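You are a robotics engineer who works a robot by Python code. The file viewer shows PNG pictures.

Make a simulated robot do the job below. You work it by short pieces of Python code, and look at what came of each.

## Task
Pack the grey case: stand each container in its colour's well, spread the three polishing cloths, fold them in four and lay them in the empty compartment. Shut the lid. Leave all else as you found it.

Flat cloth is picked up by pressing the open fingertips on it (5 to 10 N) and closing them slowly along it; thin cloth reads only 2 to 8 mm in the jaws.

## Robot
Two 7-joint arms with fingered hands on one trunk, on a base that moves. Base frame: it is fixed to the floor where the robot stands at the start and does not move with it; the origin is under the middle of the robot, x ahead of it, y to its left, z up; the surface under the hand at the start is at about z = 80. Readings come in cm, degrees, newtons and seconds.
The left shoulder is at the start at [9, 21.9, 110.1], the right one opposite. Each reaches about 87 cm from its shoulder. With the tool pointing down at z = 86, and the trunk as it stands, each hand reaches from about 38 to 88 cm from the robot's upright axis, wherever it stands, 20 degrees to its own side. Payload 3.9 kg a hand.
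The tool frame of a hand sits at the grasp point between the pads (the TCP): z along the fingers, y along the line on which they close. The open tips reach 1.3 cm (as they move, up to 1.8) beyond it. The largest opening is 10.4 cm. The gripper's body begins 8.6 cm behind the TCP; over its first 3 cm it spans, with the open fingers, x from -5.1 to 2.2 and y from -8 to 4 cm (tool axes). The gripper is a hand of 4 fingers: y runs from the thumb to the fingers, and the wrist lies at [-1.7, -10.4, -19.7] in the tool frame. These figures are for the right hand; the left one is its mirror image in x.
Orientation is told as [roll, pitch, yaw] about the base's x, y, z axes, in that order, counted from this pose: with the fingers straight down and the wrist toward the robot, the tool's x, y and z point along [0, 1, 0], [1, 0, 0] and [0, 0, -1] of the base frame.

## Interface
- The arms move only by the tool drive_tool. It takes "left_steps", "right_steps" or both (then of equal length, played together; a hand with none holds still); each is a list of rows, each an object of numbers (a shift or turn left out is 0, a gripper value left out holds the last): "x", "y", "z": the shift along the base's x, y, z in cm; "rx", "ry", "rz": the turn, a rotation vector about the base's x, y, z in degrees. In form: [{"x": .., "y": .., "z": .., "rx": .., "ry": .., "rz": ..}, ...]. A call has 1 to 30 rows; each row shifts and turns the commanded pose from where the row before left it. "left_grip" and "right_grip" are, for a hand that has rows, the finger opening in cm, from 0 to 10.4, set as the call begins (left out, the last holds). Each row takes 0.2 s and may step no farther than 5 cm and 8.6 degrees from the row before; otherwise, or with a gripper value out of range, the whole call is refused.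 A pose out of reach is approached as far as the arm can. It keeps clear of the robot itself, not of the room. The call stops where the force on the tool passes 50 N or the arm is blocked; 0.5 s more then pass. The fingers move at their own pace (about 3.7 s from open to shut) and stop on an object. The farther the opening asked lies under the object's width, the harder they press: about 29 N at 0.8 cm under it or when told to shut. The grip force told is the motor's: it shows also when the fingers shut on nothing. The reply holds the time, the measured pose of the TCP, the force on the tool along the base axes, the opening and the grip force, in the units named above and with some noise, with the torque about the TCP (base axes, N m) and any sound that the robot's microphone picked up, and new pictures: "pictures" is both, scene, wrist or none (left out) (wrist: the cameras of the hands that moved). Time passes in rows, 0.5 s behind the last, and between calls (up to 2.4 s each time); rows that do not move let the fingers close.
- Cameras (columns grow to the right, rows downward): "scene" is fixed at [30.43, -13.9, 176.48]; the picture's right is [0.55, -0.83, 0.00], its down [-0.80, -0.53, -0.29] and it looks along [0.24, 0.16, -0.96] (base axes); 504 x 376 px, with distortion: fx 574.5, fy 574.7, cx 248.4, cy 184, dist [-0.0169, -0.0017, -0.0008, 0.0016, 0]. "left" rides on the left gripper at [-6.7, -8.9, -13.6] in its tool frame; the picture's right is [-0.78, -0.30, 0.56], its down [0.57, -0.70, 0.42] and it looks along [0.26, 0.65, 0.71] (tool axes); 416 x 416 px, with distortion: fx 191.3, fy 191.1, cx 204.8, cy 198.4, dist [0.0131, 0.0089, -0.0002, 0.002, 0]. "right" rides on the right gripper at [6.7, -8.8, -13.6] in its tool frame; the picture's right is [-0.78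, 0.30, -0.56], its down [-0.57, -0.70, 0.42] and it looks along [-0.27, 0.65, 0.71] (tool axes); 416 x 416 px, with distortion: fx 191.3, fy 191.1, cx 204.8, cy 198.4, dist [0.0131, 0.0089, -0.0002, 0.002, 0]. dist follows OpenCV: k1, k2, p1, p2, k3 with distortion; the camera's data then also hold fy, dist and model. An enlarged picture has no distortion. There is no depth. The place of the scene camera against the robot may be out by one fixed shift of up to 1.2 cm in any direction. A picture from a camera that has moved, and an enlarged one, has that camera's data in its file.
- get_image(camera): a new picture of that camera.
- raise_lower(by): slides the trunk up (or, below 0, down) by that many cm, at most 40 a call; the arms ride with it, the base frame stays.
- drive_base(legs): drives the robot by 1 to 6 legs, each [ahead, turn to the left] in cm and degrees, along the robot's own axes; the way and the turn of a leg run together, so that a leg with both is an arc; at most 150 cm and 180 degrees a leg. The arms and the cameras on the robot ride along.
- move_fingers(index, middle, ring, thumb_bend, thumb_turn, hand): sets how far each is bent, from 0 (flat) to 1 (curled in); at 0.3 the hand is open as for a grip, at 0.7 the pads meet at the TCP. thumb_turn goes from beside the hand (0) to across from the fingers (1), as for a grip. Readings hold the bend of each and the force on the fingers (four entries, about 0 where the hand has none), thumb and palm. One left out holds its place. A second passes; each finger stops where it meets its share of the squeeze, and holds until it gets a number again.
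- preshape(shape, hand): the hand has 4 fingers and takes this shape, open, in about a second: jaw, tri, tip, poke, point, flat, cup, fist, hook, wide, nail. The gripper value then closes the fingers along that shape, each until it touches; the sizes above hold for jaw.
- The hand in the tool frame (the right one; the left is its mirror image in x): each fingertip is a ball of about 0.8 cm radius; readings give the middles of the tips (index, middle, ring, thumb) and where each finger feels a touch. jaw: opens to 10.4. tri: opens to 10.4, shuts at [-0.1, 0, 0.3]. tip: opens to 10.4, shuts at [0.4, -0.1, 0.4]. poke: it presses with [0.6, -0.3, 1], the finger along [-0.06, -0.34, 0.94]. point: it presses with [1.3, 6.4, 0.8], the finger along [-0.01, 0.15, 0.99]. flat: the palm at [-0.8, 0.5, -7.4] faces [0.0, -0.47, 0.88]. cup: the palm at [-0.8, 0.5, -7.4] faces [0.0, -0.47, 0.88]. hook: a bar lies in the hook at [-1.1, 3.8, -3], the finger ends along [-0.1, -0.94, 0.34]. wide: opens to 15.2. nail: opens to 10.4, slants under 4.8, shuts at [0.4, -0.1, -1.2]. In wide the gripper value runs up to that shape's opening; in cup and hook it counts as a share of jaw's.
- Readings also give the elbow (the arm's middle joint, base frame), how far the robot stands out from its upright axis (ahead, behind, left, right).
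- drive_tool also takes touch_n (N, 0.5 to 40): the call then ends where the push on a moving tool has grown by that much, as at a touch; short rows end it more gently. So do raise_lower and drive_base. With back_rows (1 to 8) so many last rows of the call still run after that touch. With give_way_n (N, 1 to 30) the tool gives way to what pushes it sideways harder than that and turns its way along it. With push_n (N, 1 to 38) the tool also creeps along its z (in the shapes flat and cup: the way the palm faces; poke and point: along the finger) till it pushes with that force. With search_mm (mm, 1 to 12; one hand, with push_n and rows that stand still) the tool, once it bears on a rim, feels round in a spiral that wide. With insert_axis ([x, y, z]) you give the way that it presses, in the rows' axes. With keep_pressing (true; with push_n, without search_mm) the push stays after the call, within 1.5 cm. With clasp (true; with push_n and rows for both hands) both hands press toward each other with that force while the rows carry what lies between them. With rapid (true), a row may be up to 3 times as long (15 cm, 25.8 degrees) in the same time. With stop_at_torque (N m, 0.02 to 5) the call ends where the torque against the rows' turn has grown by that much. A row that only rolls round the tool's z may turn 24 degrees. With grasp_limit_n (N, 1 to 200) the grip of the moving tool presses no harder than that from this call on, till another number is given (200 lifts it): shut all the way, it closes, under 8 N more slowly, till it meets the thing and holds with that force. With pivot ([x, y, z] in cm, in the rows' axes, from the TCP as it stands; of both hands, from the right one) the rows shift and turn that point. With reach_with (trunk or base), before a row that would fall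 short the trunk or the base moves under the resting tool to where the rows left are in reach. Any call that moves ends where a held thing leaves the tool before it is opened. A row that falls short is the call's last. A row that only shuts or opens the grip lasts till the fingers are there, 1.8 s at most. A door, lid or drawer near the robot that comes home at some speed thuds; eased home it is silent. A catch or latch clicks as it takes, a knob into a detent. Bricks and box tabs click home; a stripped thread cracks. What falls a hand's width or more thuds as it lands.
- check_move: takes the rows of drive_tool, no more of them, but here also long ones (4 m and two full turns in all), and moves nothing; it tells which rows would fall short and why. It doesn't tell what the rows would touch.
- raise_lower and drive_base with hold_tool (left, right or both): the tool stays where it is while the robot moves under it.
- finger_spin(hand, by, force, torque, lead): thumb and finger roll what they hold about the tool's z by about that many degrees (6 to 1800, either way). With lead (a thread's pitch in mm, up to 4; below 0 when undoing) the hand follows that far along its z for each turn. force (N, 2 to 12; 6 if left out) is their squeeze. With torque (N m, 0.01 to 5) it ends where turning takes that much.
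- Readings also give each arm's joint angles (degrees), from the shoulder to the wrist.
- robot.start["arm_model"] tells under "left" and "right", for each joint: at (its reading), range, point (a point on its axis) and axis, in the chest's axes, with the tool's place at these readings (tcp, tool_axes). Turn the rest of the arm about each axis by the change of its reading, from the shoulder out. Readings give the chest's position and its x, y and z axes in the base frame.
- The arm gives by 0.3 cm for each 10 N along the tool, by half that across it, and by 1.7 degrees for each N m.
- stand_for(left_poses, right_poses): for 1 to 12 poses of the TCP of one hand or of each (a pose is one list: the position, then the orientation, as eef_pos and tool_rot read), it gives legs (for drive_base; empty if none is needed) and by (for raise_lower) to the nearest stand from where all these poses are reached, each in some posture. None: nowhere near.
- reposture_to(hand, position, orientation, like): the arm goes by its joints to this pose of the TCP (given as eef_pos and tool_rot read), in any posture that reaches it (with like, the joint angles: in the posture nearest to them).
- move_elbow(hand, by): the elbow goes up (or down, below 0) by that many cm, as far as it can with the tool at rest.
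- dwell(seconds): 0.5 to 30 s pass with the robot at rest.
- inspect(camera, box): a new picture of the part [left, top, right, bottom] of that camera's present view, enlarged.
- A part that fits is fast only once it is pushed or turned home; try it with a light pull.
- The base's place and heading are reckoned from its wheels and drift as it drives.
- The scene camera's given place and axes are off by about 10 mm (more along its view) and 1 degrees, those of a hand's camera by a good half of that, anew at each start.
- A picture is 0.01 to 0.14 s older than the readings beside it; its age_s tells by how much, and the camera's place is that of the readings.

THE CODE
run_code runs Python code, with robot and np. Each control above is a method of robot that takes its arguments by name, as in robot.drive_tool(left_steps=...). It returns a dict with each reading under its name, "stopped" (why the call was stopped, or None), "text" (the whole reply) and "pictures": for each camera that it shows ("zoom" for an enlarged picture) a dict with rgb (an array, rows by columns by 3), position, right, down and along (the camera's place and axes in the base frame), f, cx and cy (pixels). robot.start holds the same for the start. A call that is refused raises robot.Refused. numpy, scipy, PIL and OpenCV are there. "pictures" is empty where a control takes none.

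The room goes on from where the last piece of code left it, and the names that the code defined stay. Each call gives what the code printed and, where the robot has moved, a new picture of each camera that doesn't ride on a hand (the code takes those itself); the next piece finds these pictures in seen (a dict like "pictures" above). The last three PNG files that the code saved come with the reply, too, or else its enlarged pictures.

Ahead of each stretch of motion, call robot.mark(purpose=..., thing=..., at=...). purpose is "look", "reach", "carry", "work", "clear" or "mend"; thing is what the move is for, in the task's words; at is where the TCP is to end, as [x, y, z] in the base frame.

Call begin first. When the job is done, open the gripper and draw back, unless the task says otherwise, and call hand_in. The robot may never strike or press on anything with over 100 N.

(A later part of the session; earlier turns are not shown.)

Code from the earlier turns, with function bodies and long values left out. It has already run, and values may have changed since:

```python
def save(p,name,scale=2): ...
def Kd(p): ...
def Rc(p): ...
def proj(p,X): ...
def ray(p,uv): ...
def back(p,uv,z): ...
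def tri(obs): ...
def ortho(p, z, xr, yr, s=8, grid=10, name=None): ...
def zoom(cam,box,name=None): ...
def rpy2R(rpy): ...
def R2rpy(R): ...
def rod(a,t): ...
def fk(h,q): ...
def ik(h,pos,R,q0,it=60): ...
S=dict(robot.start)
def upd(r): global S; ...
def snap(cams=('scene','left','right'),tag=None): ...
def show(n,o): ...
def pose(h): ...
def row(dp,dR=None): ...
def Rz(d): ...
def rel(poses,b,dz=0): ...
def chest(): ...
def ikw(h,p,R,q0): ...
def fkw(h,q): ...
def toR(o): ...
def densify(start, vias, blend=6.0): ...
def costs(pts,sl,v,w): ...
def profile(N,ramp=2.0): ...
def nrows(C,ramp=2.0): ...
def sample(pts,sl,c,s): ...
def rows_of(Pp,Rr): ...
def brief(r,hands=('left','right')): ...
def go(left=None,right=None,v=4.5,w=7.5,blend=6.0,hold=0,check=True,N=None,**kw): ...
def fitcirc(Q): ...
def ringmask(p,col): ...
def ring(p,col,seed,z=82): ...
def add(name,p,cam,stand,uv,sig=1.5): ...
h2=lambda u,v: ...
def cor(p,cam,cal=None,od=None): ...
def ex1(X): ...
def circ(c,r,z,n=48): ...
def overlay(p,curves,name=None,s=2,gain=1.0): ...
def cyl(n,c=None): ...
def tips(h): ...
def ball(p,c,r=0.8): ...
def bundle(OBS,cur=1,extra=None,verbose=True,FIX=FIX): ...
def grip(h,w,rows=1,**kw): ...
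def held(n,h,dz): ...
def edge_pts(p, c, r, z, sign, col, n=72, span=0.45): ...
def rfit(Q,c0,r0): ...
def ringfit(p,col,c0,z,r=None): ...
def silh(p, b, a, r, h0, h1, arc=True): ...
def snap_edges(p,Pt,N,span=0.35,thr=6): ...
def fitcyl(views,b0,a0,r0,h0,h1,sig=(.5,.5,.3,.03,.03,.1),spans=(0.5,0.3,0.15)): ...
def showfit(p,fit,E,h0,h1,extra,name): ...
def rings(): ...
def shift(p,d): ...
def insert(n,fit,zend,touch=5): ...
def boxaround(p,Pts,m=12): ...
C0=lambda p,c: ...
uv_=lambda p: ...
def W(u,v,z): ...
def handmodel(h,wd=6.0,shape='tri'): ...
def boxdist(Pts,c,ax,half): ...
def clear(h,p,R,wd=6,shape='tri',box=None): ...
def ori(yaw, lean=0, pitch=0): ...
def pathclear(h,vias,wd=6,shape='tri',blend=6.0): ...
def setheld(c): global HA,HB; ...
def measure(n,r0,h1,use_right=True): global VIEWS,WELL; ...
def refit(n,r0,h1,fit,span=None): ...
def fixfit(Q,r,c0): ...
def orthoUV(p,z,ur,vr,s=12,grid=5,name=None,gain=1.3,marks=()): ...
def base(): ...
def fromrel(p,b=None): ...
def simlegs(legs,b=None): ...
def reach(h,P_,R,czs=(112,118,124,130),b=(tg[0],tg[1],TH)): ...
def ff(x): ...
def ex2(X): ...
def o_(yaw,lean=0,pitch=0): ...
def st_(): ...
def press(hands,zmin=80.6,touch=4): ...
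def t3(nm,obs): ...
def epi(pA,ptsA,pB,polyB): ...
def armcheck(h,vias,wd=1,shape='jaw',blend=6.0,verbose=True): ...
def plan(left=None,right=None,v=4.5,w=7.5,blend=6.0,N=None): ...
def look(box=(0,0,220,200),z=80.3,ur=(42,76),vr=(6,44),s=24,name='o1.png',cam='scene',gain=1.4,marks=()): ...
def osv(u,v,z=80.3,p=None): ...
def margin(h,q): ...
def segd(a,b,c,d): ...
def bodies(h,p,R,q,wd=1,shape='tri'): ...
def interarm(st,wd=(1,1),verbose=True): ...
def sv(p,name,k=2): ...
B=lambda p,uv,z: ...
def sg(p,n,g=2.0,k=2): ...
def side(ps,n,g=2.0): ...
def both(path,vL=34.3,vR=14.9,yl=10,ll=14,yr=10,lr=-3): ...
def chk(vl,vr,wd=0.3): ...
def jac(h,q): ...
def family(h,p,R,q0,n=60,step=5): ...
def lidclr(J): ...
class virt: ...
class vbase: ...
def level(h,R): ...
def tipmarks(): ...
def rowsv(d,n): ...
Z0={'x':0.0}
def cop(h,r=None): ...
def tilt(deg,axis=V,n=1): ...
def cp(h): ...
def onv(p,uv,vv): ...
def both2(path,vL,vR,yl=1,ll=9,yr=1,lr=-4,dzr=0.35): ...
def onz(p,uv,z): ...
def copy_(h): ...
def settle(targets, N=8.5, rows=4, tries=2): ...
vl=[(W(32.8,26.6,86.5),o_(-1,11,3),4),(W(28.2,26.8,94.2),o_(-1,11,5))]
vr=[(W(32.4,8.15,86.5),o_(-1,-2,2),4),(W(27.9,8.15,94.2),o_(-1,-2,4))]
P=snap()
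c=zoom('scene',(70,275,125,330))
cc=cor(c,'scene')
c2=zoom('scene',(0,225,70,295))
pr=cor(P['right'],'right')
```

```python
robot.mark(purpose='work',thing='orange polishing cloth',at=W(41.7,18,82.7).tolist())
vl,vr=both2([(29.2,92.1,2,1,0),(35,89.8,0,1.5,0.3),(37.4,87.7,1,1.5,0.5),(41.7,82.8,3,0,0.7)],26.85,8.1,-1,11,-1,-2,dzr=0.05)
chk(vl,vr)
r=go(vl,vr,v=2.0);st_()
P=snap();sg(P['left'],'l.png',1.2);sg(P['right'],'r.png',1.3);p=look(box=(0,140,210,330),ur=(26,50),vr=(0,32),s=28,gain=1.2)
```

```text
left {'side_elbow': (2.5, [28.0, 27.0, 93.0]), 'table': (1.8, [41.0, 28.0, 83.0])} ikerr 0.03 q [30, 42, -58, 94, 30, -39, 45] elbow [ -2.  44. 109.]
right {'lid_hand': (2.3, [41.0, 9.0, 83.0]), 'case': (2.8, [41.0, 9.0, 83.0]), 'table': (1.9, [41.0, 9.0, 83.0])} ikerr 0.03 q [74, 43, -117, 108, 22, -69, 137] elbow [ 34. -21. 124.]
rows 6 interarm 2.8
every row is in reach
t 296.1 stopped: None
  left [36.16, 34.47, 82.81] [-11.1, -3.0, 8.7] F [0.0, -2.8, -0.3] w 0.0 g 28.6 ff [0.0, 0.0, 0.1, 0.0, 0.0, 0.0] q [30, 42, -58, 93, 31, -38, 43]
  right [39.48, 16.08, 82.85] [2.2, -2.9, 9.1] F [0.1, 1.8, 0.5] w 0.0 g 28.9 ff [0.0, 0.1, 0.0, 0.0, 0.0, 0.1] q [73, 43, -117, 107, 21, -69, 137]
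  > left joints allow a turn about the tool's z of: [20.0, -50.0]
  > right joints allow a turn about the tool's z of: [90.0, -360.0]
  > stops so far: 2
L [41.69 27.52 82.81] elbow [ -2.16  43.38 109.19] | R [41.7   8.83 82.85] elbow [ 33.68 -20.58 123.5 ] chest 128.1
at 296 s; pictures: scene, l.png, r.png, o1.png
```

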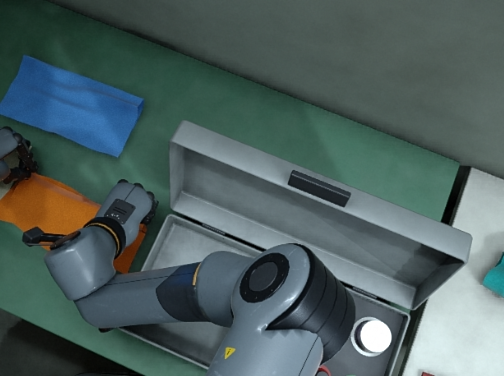

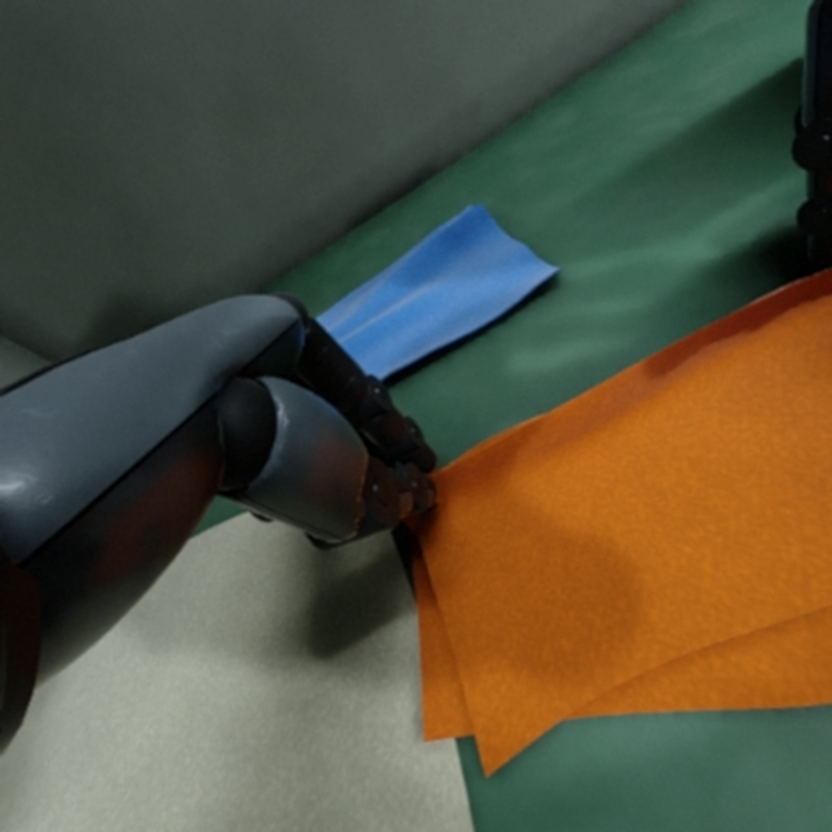

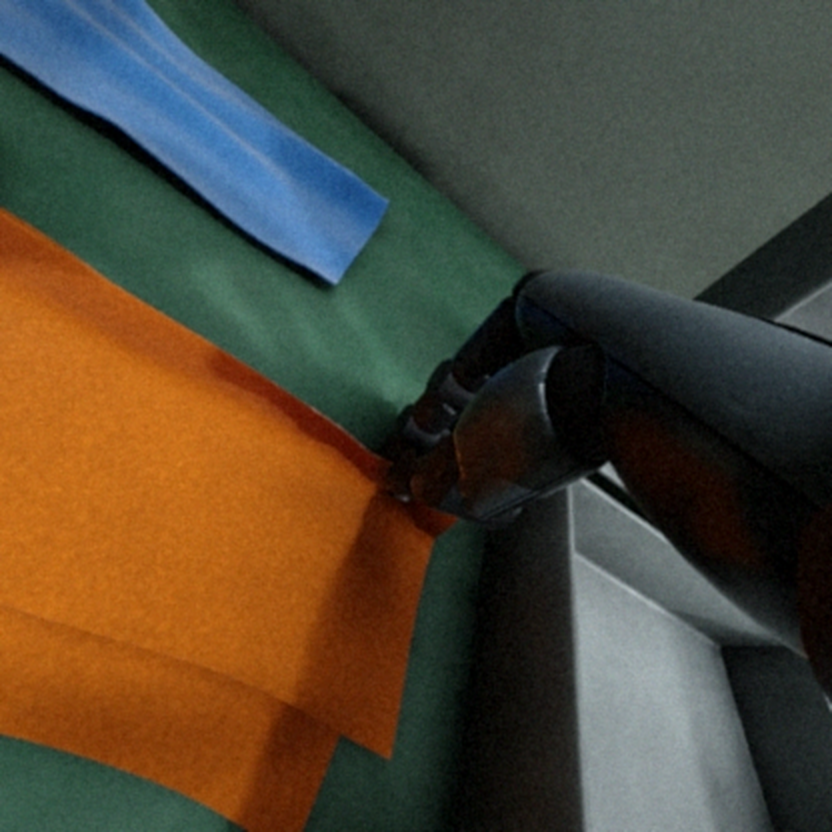

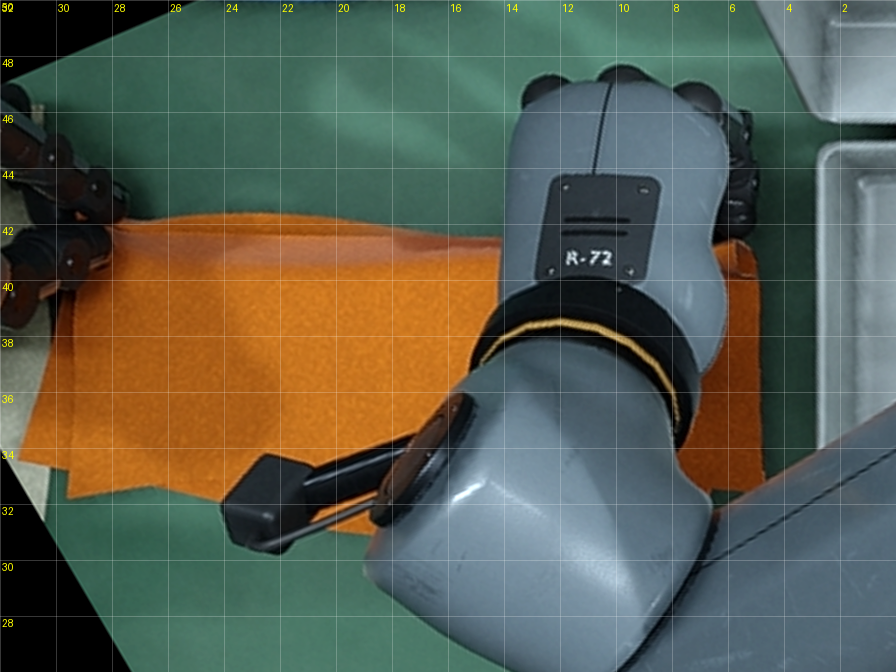

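```python
pl=cor(P['left'],'left');pr=cor(P['right'],'right')
orthoUV(pr,80.4,(24,46),(0,34),s=26,grid=2,gain=1.4,name='o2.png');orthoUV(pl,80.4,(24,46),(0,34),s=26,grid=2,gain=1.4,name='o3.png')
print('top L',onz(pl,h2(487,777),80.6),'bottom L',onz(pl,h2(424,741),80.4),'top R',onz(pr,h2(390,760),80.5))
print('bottom near edge (right cam)',[onz(pr,h2(*x),80.3) for x in [(0,735),(120,772),(245,830),(303,830),(337,737)]])
vl=[(W(38.6,27.4,87.3),o_(-3,11,2),2),(W(34.2,27.3,91.4),o_(-5,11,2))];vr=[(W(37.2,8.9,87.3),o_(-3,-2,2),2),(W(31.0,9.0,91.7),o_(-5,-2,2))]
vl2=[(W(37.0,27.4,89.2),o_(-5,11,2),2),(W(41.7,27.5,82.8),o_(-5,11,3))];vr2=[(W(33.4,9.1,89.2),o_(-5,-2,2),2),(W(38.6,9.1,82.85),o_(-5,-2,3))]
chk(vl+vl2,vr+vr2)
```

```text
top L [31.8, 28.9, 80.6] bottom L [33.2, 30.8, 80.4] top R [32.4, 5.2, 80.5]
bottom near edge (right cam) [[30.6, 15.5, 80.3], [30.5, 12.7, 80.3], [30.2, 9.1, 80.3], [30.4, 7.4, 80.3], [32.4, 7.2, 80.3]]
left {'side_elbow': (3.5, [35.0, 27.0, 91.0]), 'table': (1.4, [42.0, 28.0, 83.0])} ikerr 0.02 q [31, 43, -59, 94, 36, -37, 39] elbow [ -2.  44. 110.]
right {'lid_hand': (2.2, [42.0, 9.0, 83.0]), 'case': (2.8, [41.0, 9.0, 83.0]), 'table': (1.5, [42.0, 9.0, 83.0])} ikerr 0.02 q [72, 41, -116, 112, 23, -77, 142] elbow [ 34. -20. 123.]
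rows 7 interarm 2.8
every row is in reach
at 296 s; pictures: scene, o2.png, o3.png
```

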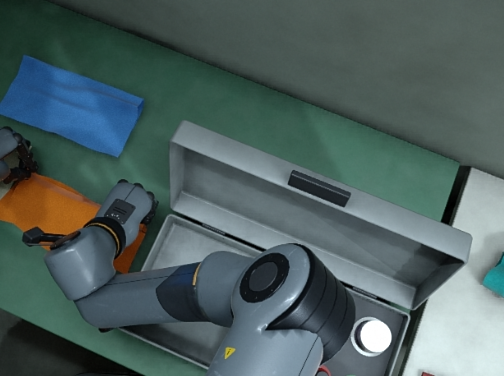

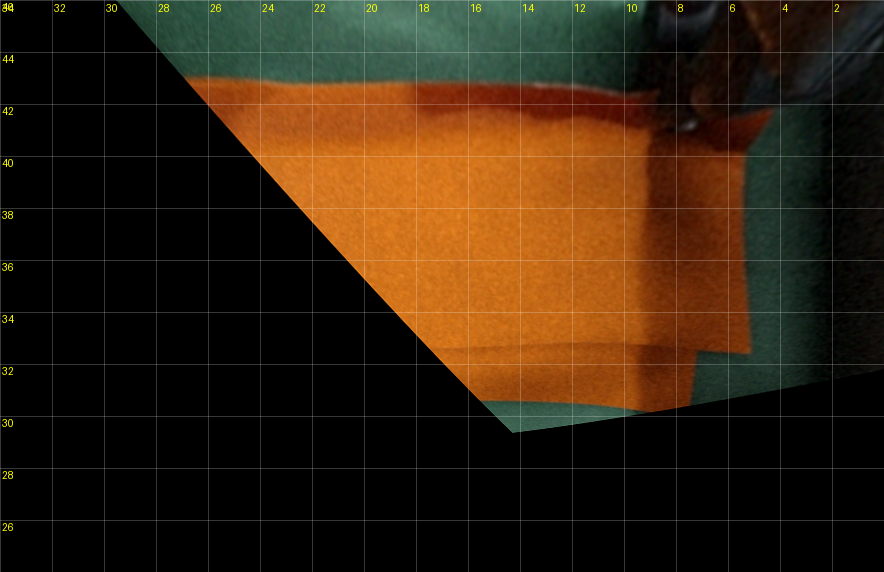

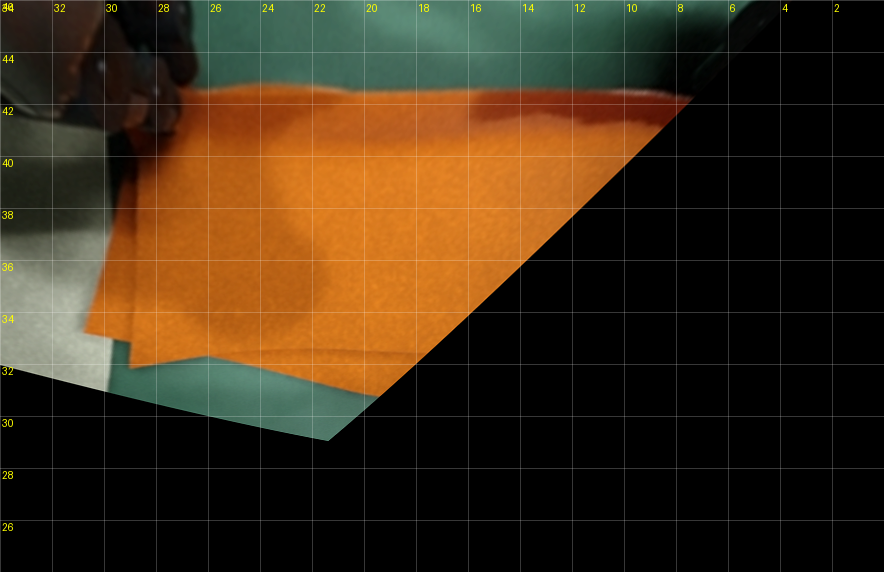

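```python
robot.mark(purpose='mend',thing='orange polishing cloth',at=W(32.6,18.2,91.5).tolist())
r=go(vl,vr,v=2.2);st_()
P=snap();sg(P['left'],'l.png',1.2);sg(P['right'],'r.png',1.3);c=zoom('scene',(0,190,170,320));sg(c,'z1.png',1.3);cc=cor(c,'scene')
```

```text
t 298.2 stopped: None
  left [28.89, 33.0, 91.36] [-11.0, -2.5, 5.8] F [-0.4, -1.6, -0.8] w 0.0 g 29.3 ff [0.0, 0.0, 0.1, 0.1, 0.0, 0.0] q [25, 59, -54, 120, 34, -45, 47]
  right [28.89, 14.34, 91.64] [2.2, -2.0, 5.4] F [1.1, 1.5, 0.0] w 0.0 g 29.3 ff [0.0, 0.0, 0.0, 0.0, 0.0, 0.0] q [78, 44, -113, 132, 30, -90, 145]
  > left joints allow a turn about the tool's z of: [210.0, -50.0]
  > right joints allow a turn about the tool's z of: [40.0, -360.0]
  > stops so far: 2
L [34.28 27.36 91.36] elbow [ -8.04  48.49 114.11] | R [30.97  9.   91.64] elbow [ 34.27 -20.19 126.49] chest 128.0
at 299 s; pictures: scene, l.png, r.png, z1.png
```

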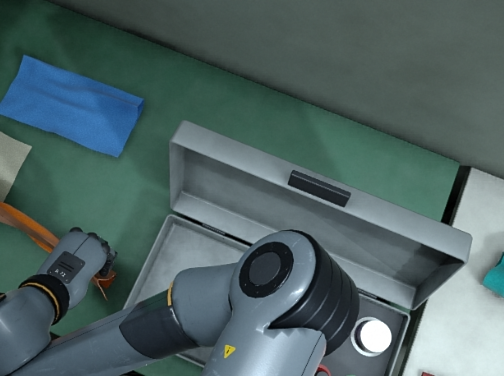

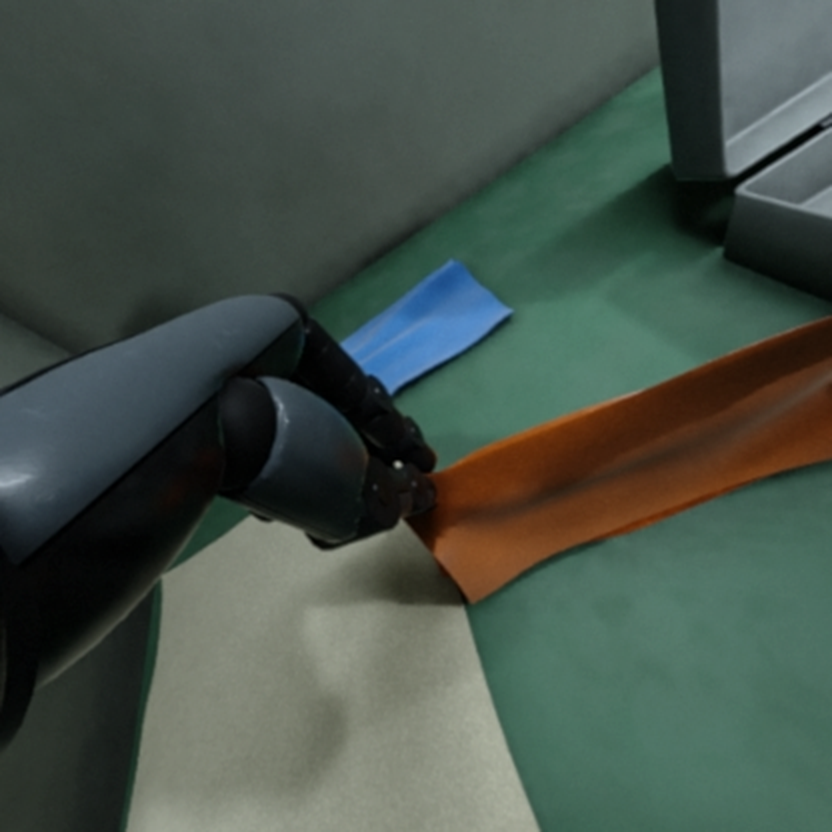

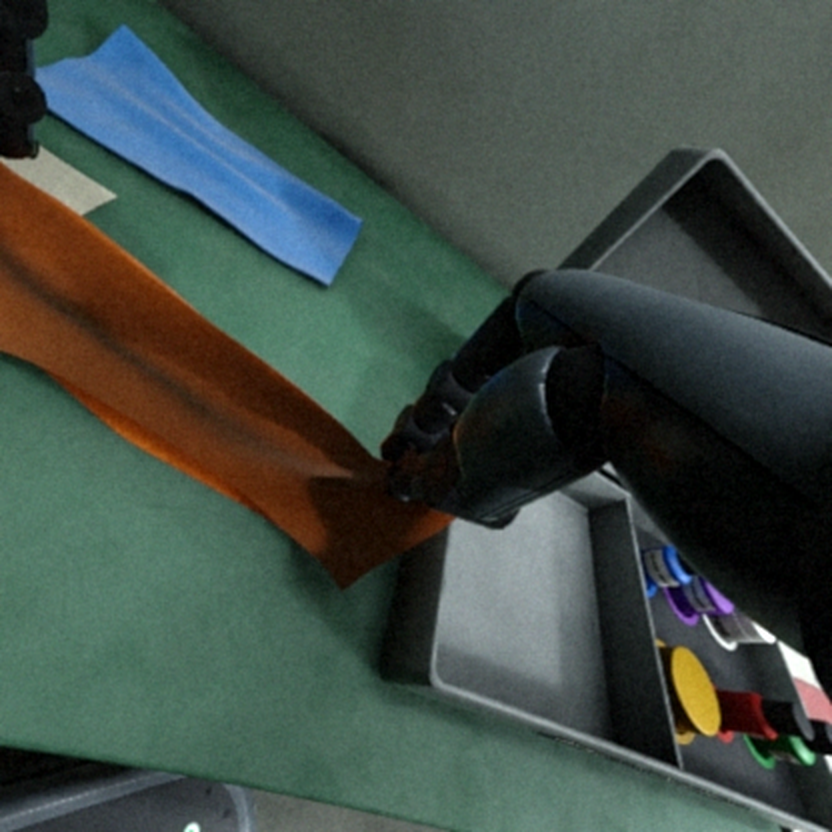

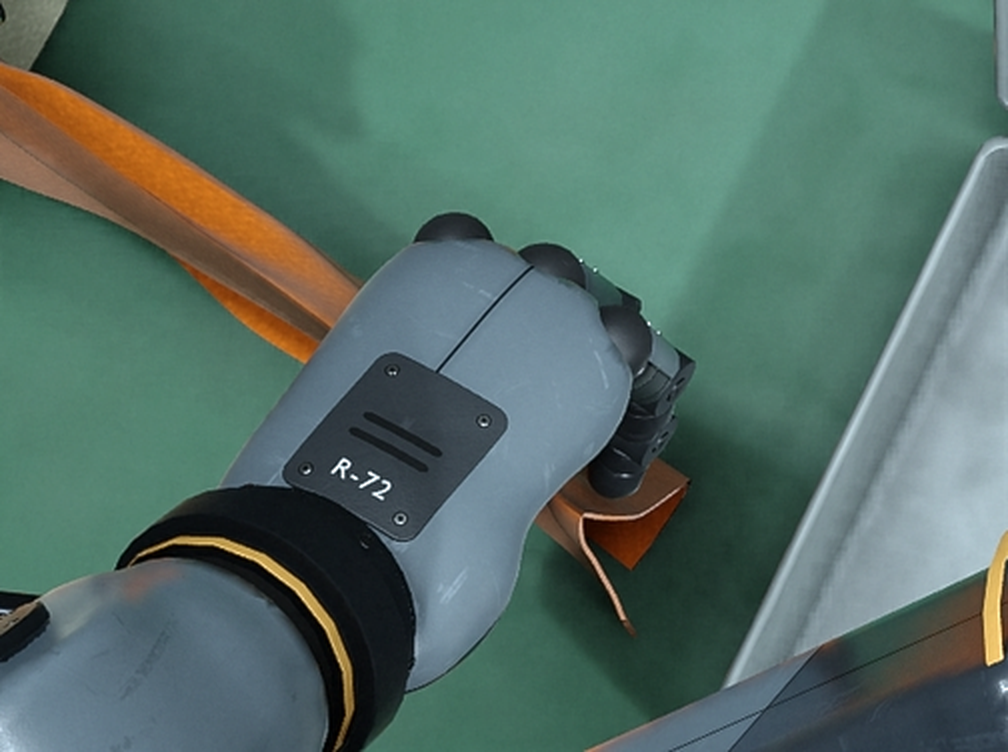

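```python
pl=cor(P['left'],'left');pr=cor(P['right'],'right')
t3('top R',[(cc,h2(632,633)),(pr,h2(343,589))]);print('bottom R',onz(cc,h2(632,568),80.3),'belly',onz(cc,h2(690,483),81.5),'bottom edge',[onz(cc,h2(*x),80.3) for x in [(185,268),(245,325),(305,362)]],[onz(pr,h2(*x),80.3) for x in [(55,380),(135,445),(245,505)]])
print('top L',[onz(pl,h2(470,604),z) for z in(80.4,81.2,82)])
```

```text
top R [27.57  5.83 80.51] [0.1 0.1]
bottom R [29.1, 6.7, 80.3] belly [31.9, 6.0, 81.5] bottom edge [[31.8, 22.8, 80.3], [31.0, 20.4, 80.3], [30.7, 18.2, 80.3]] [[31.9, 25.0, 80.3], [30.5, 20.0, 80.3], [29.9, 13.3, 80.3]]
top L [[31.3, 29.4, 80.4], [31.1, 29.3, 81.2], [30.9, 29.1, 82.0]]
at 299 s; pictures: none, as the robot has not moved
```

```python
robot.mark(purpose='mend',thing='orange polishing cloth',at=W(40.1,18.2,82.8).tolist())
vl2=[(W(37.2,27.35,89.2),o_(-7,11,2),2),(W(41.7,27.4,82.8),o_(-8,11,3))];vr2=[(W(33.4,9.05,89.2),o_(-6,-2,2),2),(W(38.5,9.05,82.85),o_(-7,-2,3))]
chk(vl2,vr2)
r=go(vl2,vr2,v=2.0);st_()
P=snap();pl=cor(P['left'],'left');pr=cor(P['right'],'right')
orthoUV(pr,80.4,(24,46),(0,34),s=26,grid=2,gain=1.4,name='o2.png');orthoUV(pl,80.4,(24,46),(0,34),s=26,grid=2,gain=1.4,name='o3.png');p=look(box=(0,140,210,330),ur=(24,46),vr=(0,34),s=26,gain=1.2)
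```

```text
left {'side_elbow': (3.0, [34.0, 27.0, 91.0]), 'table': (1.9, [41.0, 27.0, 83.0])} ikerr 0.02 q [33, 45, -61, 94, 40, -35, 35] elbow [ -1.  45. 111.]
right {'lid_hand': (3.7, [38.0, 9.0, 83.0]), 'case': (2.7, [38.0, 9.0, 83.0]), 'table': (2.0, [38.0, 9.0, 83.0])} ikerr 0.01 q [73, 40, -116, 112, 25, -78, 143] elbow [ 34. -19. 123.]
rows 4 interarm 2.9
every row is in reach
t 300.9 stopped: None
  left [36.16, 34.33, 82.85] [-11.0, -3.0, 2.0] F [-0.6, -2.9, -0.1] w 0.0 g 28.8 ff [0.1, 0.0, 0.0, 0.0, 0.0, 0.0] q [33, 44, -61, 92, 40, -35, 34]
  right [36.32, 15.69, 82.97] [1.6, -3.2, 3.2] F [0.2, 1.8, 1.7] w 0.0 g 28.8 ff [0.0, 0.0, 0.0, 0.0, 0.0, 0.1] q [72, 40, -116, 110, 25, -78, 142]
  > left joints allow a turn about the tool's z of: [20.0, -50.0]
  > right joints allow a turn about the tool's z of: [70.0, -360.0]
  > stops so far: 2
L [41.67 27.38 82.85] elbow [ -1.17  44.32 110.68] | R [38.52  9.01 82.97] elbow [ 33.63 -19.27 122.58] chest 128.1
at 301 s; pictures: scene, o2.png, o3.png, o1.png
```

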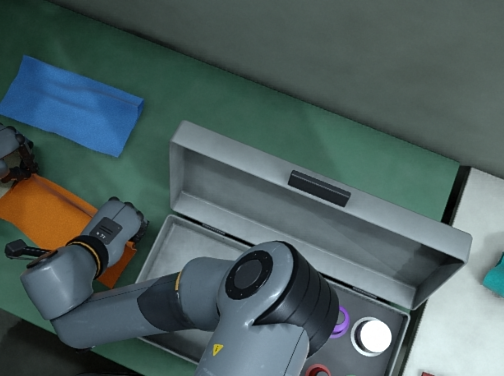

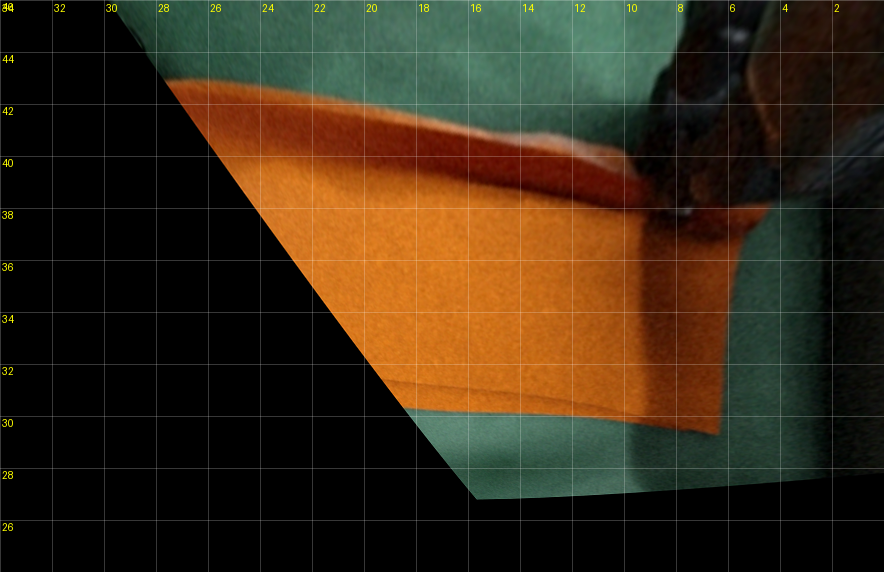

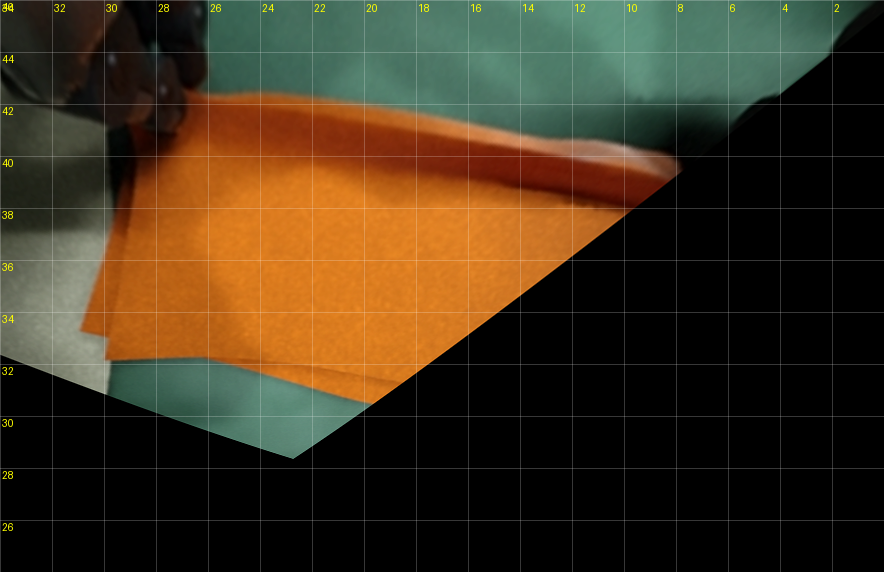

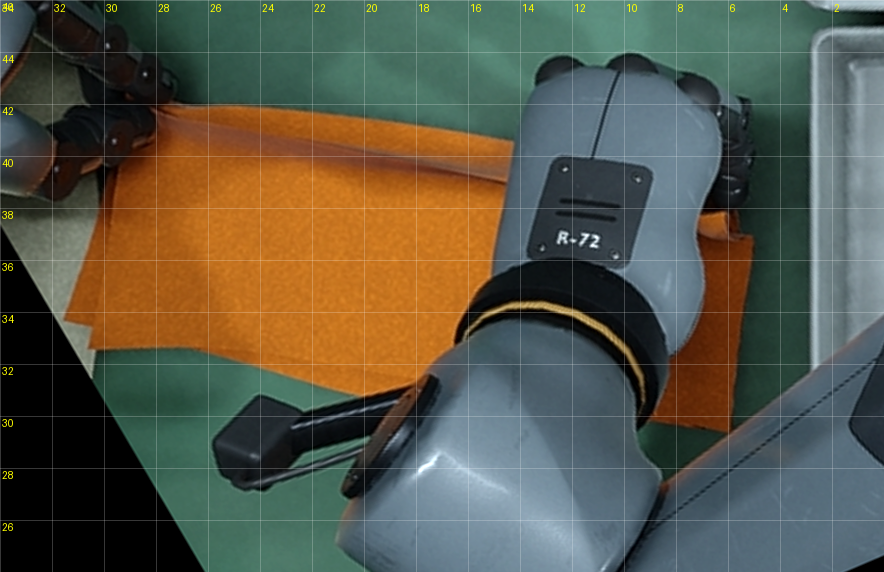

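```python
robot.mark(purpose='clear',thing='orange polishing cloth',at=W(41,18.2,84.6).tolist())
vl2=[(W(42.6,27.3,84.5),o_(-8,11,3))];vr2=[(W(39.6,9.0,84.8),o_(-7,-2,3))]
chk(vl2,vr2,5)
r=go(vl2,vr2,N=7,hold=1,left_grip=5,right_grip=5);st_()
P=snap();pl=cor(P['left'],'left');pr=cor(P['right'],'right')
orthoUV(pr,80.4,(24,48),(0,34),s=26,grid=2,gain=1.4,name='o2.png');orthoUV(pl,80.4,(24,48),(0,34),s=26,grid=2,gain=1.4,name='o3.png');p=look(box=(0,140,210,330),ur=(24,48),vr=(0,34),s=26,gain=1.2)
```

```text
left {'side_elbow': (7.1, [43.0, 27.0, 84.0]), 'table': (1.5, [42.0, 27.0, 83.0])} ikerr 0.0 q [35, 44, -60, 93, 42, -36, 34] elbow [ -1.  44. 111.]
right {'lid_hand': (2.6, [40.0, 9.0, 85.0]), 'case': (2.6, [39.0, 9.0, 83.0]), 'table': (1.6, [39.0, 9.0, 83.0])} ikerr 0.0 q [74, 42, -115, 112, 26, -77, 141] elbow [ 34. -20. 124.]
rows 2 interarm 3.0
every row is in reach
t 302.7 stopped: None
  left [37.13, 34.44, 84.5] [-11.0, -3.0, 2.0] F [-0.6, -0.1, -0.2] w 4.98 g 0.0 ff [0.0, 0.0, 0.0, 0.0, 0.1, 0.1] q [35, 44, -60, 93, 42, -36, 34]
  right [37.39, 15.82, 84.75] [1.9, -2.9, 2.8] F [0.2, -0.5, -0.3] w 4.9 g 0.0 ff [0.0, 0.1, 0.0, 0.1, 0.0, 0.0] q [74, 42, -116, 112, 27, -77, 142]
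  > left joints allow a turn about the tool's z of: [20.0, -50.0]
  > right joints allow a turn about the tool's z of: [70.0, -360.0]
  > stops so far: 2
L [42.64 27.32 84.5 ] elbow [ -0.44  44.48 111.2 ] | R [39.6   8.95 84.75] elbow [ 33.93 -19.84 124.09] chest 128.0
at 303 s; pictures: scene, o2.png, o3.png, o1.png
```

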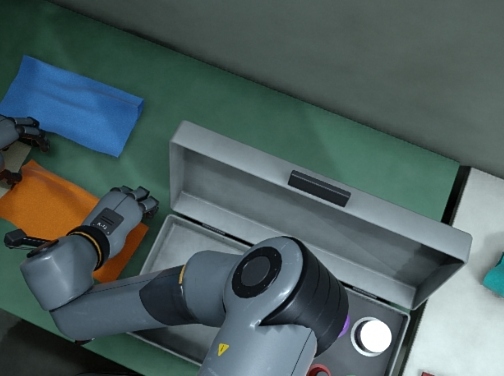

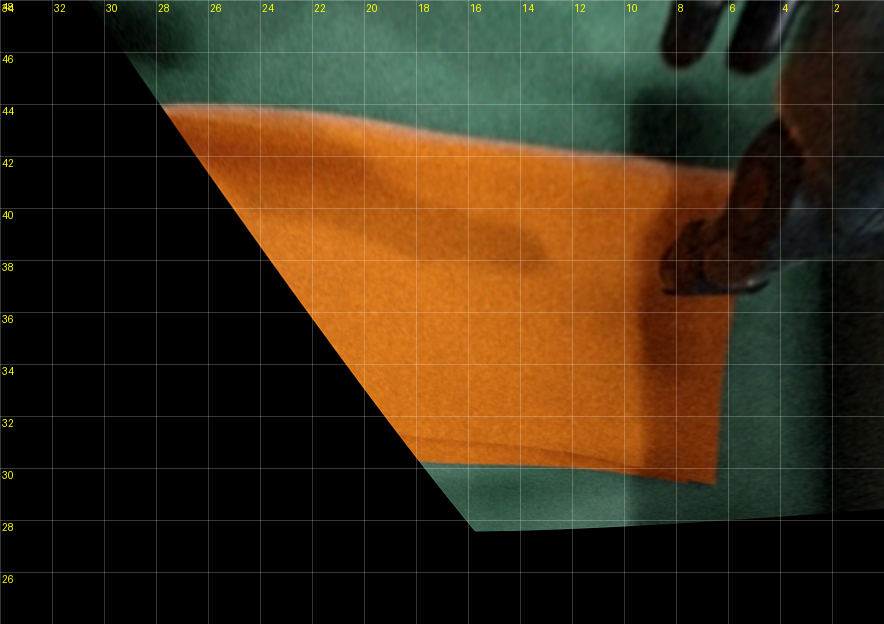

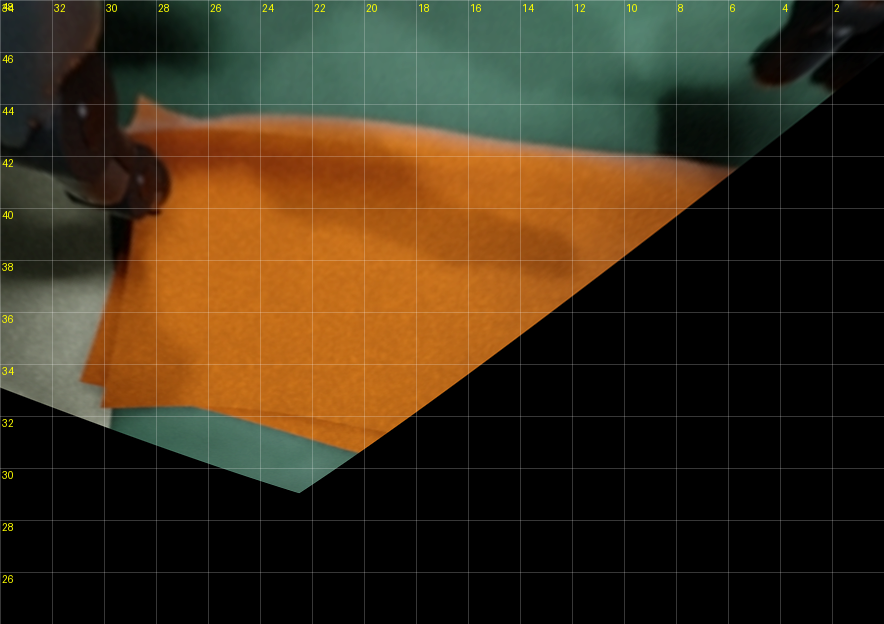

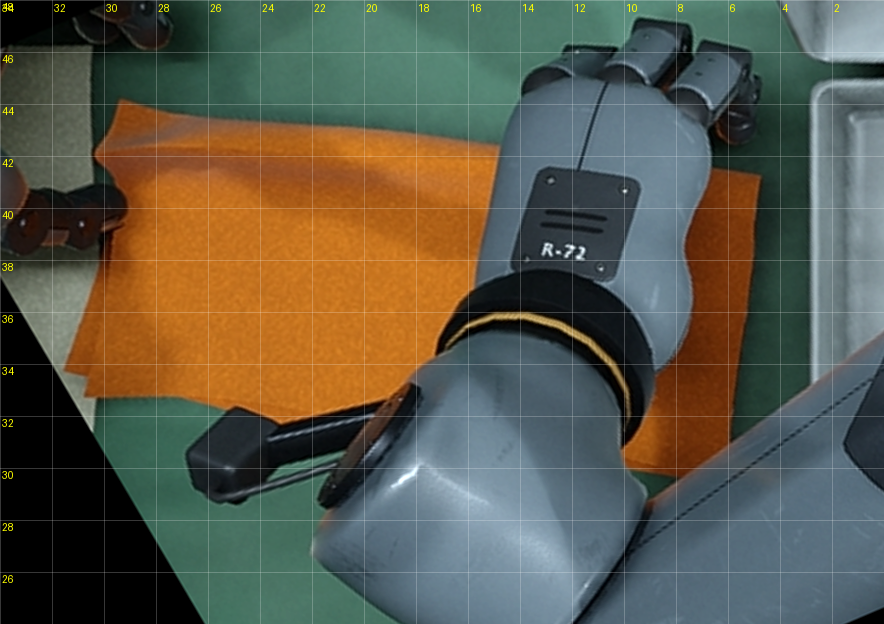

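```python
for ln in (-2,0):
    print(ln,level('right',o_(83,ln,0.9)))
vl=[(W(39.5,33,88),o_(-4,6,3),4),(W(33.8,35.2,86),o_(0,3,1))]
vr=[(W(38,13,87),o_(35,0,2),4),(W(37.0,18.4,83.6),o_(83,-1,0.9))]
chk(vl,vr,5)
```

```text
-2 [[-0.67, 3.35, -0.27], [1.54, 3.15, -0.38], [3.62, 2.9, -0.07], [-0.38, -3.37, -0.34]]
0 [[-0.66, 3.35, -0.31], [1.56, 3.15, -0.34], [3.62, 2.9, 0.04], [-0.37, -3.37, -0.34]]
left {'side_elbow': (3.2, [34.0, 35.0, 86.0]), 'table': (3.1, [43.0, 27.0, 84.0])} ikerr 0.02 q [22, 59, -54, 111, 28, -43, 45] elbow [ -9.  48. 113.]
right {'lid_hand': (2.5, [40.0, 9.0, 85.0]), 'lid_arm': (7.6, [37.0, 18.0, 84.0]), 'case': (2.7, [40.0, 9.0, 85.0]), 'table': (2.5, [37.0, 18.0, 84.0])} ikerr 0.02 q [81, 40, -123, 91, -6, -4, 99] elbow [ 34. -18. 127.]
rows 14 interarm 3.0
every row is in reach
at 303 s; pictures: scene
```

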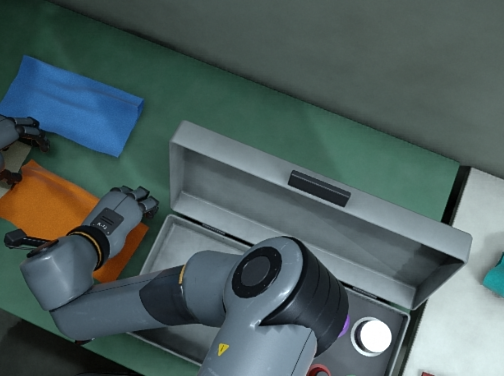

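```python
robot.mark(purpose='reach',thing='orange polishing cloth',at=W(37.0,18.4,83.6).tolist())
r=go(vl,vr,w=8.0,left_grip=8.5);st_()
P=snap();pl=cor(P['left'],'left');pr=cor(P['right'],'right')
tm=[t for t in tips('right')]
orthoUV(pr,80.5,(24,48),(0,34),s=26,grid=2,gain=1.4,name='o2.png',marks=tm);p=look(box=(0,140,210,330),ur=(24,48),vr=(0,34),s=26,gain=1.2,marks=tm);sg(P['left'],'l.png',1.2)
```

```text
t 305.7 stopped: None
  left [26.98, 40.68, 86.02] [-2.9, -0.9, 10.3] F [-0.3, 0.0, -0.2] w 8.47 g 0.0 ff [0.0, 0.0, 0.0, 0.0, 0.0, 0.1] q [22, 60, -54, 111, 28, -43, 46]
  right [33.13, 24.66, 83.6] [1.1, -0.8, 93.4] F [0.2, -0.8, -0.3] w 4.9 g 0.1 ff [0.1, 0.0, 0.0, 0.0, 0.0, 0.0] q [81, 40, -123, 91, -4, -3, 96]
  > left joints allow a turn about the tool's z of: [30.0, -120.0]
  > right joints allow a turn about the tool's z of: [140.0, -110.0]
  > stops so far: 2
L [33.76 35.26 86.02] elbow [ -9.37  48.43 113.69] | R [36.97 18.4  83.6 ] elbow [ 34.36 -17.98 126.39] chest 127.9
at 306 s; pictures: scene, o2.png, o1.png, l.png
```

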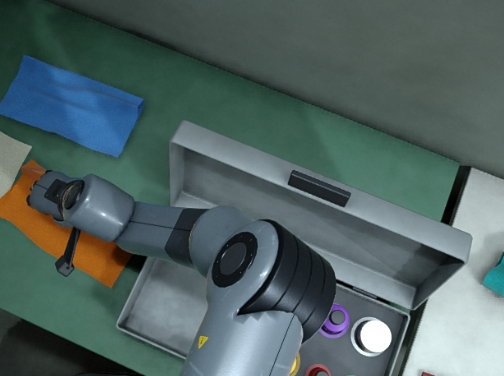

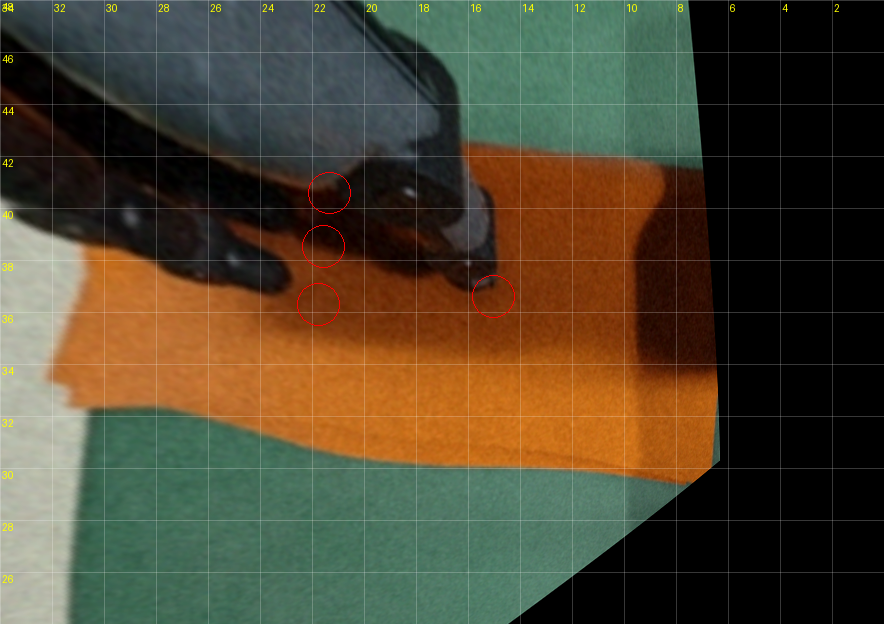

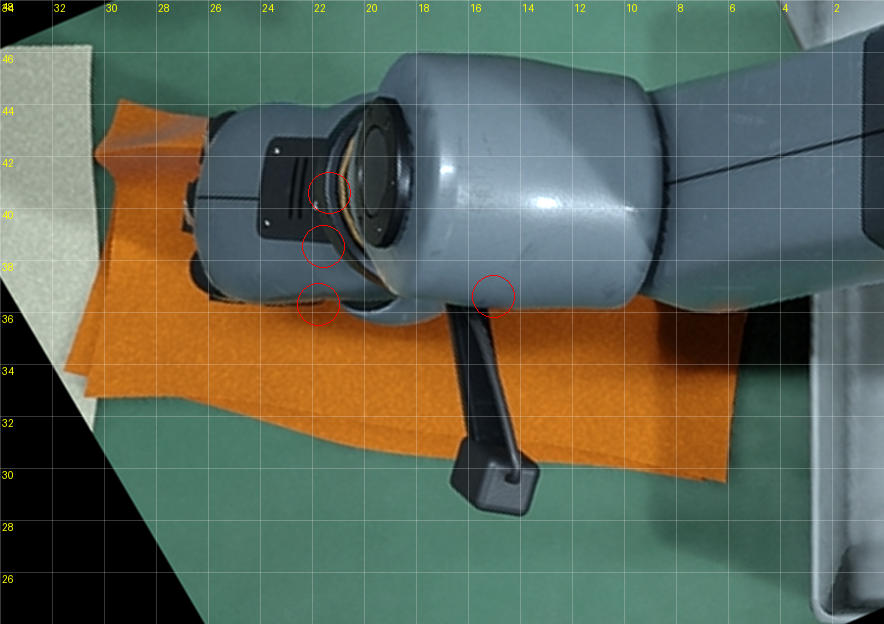

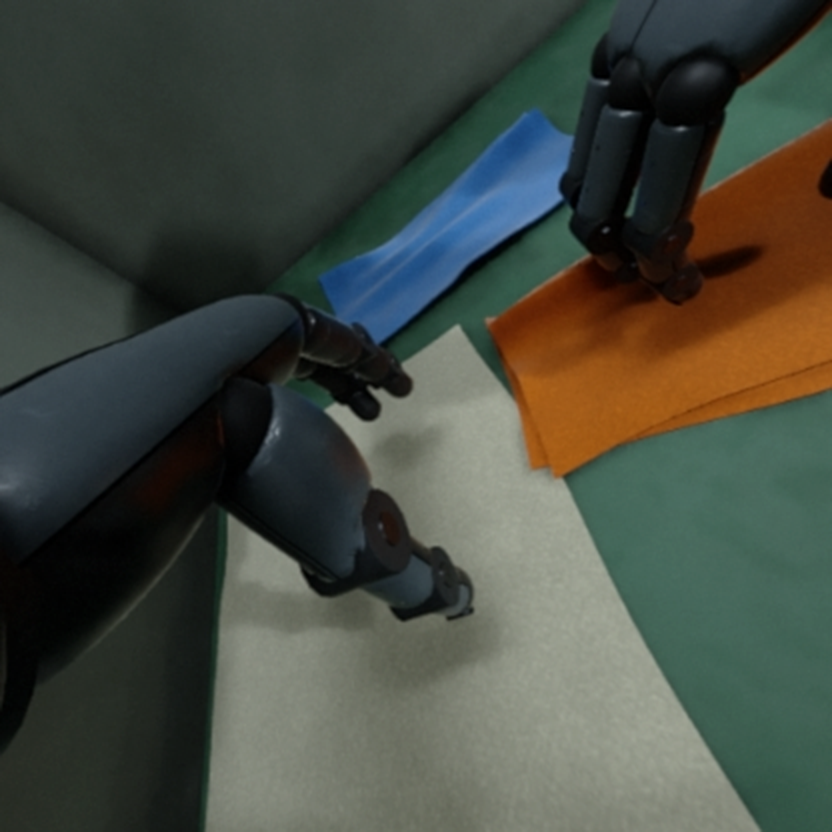

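```python
robot.mark(purpose='work',thing='orange polishing cloth',at=W(37.0,18.45,81.9).tolist())
r=settle({'right':(W(37.0,18.45,82.3),o_(83,-0.5,0.5))},N=9)
print(S['right_fingertips'],S['right_wrist_torque'],S['right_ft_force'])
```

```text
stopped None
{'right': ([9.4, -0.0], [0.5, -0.7, 93.2], [37.04, 18.49, 81.85])}
[[0.93, 3.31, 0.38], [-1.16, 3.31, 0.39], [-3.24, 3.32, 0.01], [-0.02, -3.49, 0.34]] [0.0, -0.01, -0.03] [0.4, -2.3, 9.4]
at 307 s; pictures: scene
```

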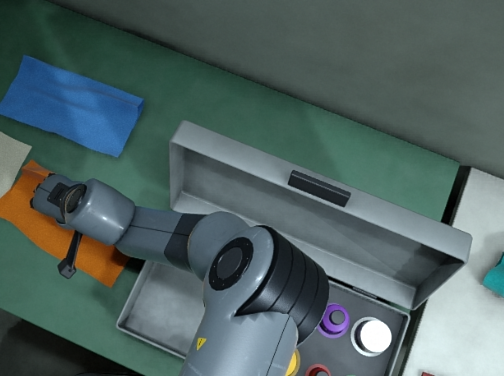

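```python
r=upd(robot.drive_tool(right_steps=[Z0]*10,right_grip=0,push_n=8.5));brief(r,['right']);st_();print(S['right_fingertips'])
P=snap();sg(P['right'],'r.png',1.3);p=look(box=(0,140,210,330),ur=(24,48),vr=(0,34),s=26,gain=1.2);sg(zoom('left',(230,60,416,246)),'l.png',1.4)
```

```text
t 311.8 stopped: None
  right [33.14, 24.78, 81.86] [0.5, -0.7, 93.3] F [-0.8, -2.0, 8.7] w 0.0 g 28.6 ff [0.0, 0.0, 0.1, 0.0, 0.0, 0.0] q [78, 38, -122, 88, -4, -3, 95]
  > right joints allow a turn about the tool's z of: [140.0, -100.0]
  > stops so far: 2
L [33.67 35.21 86.07] elbow [ -9.37  48.43 113.59] | R [37.   18.52 81.86] elbow [ 34.12 -17.61 124.79] chest 127.8
[[0.71, 0.0, 0.19], [-1.09, 0.07, 0.4], [-2.99, 0.13, 0.07], [0.05, -1.53, 0.25]]
at 312 s; pictures: scene, r.png, o1.png, l.png
```

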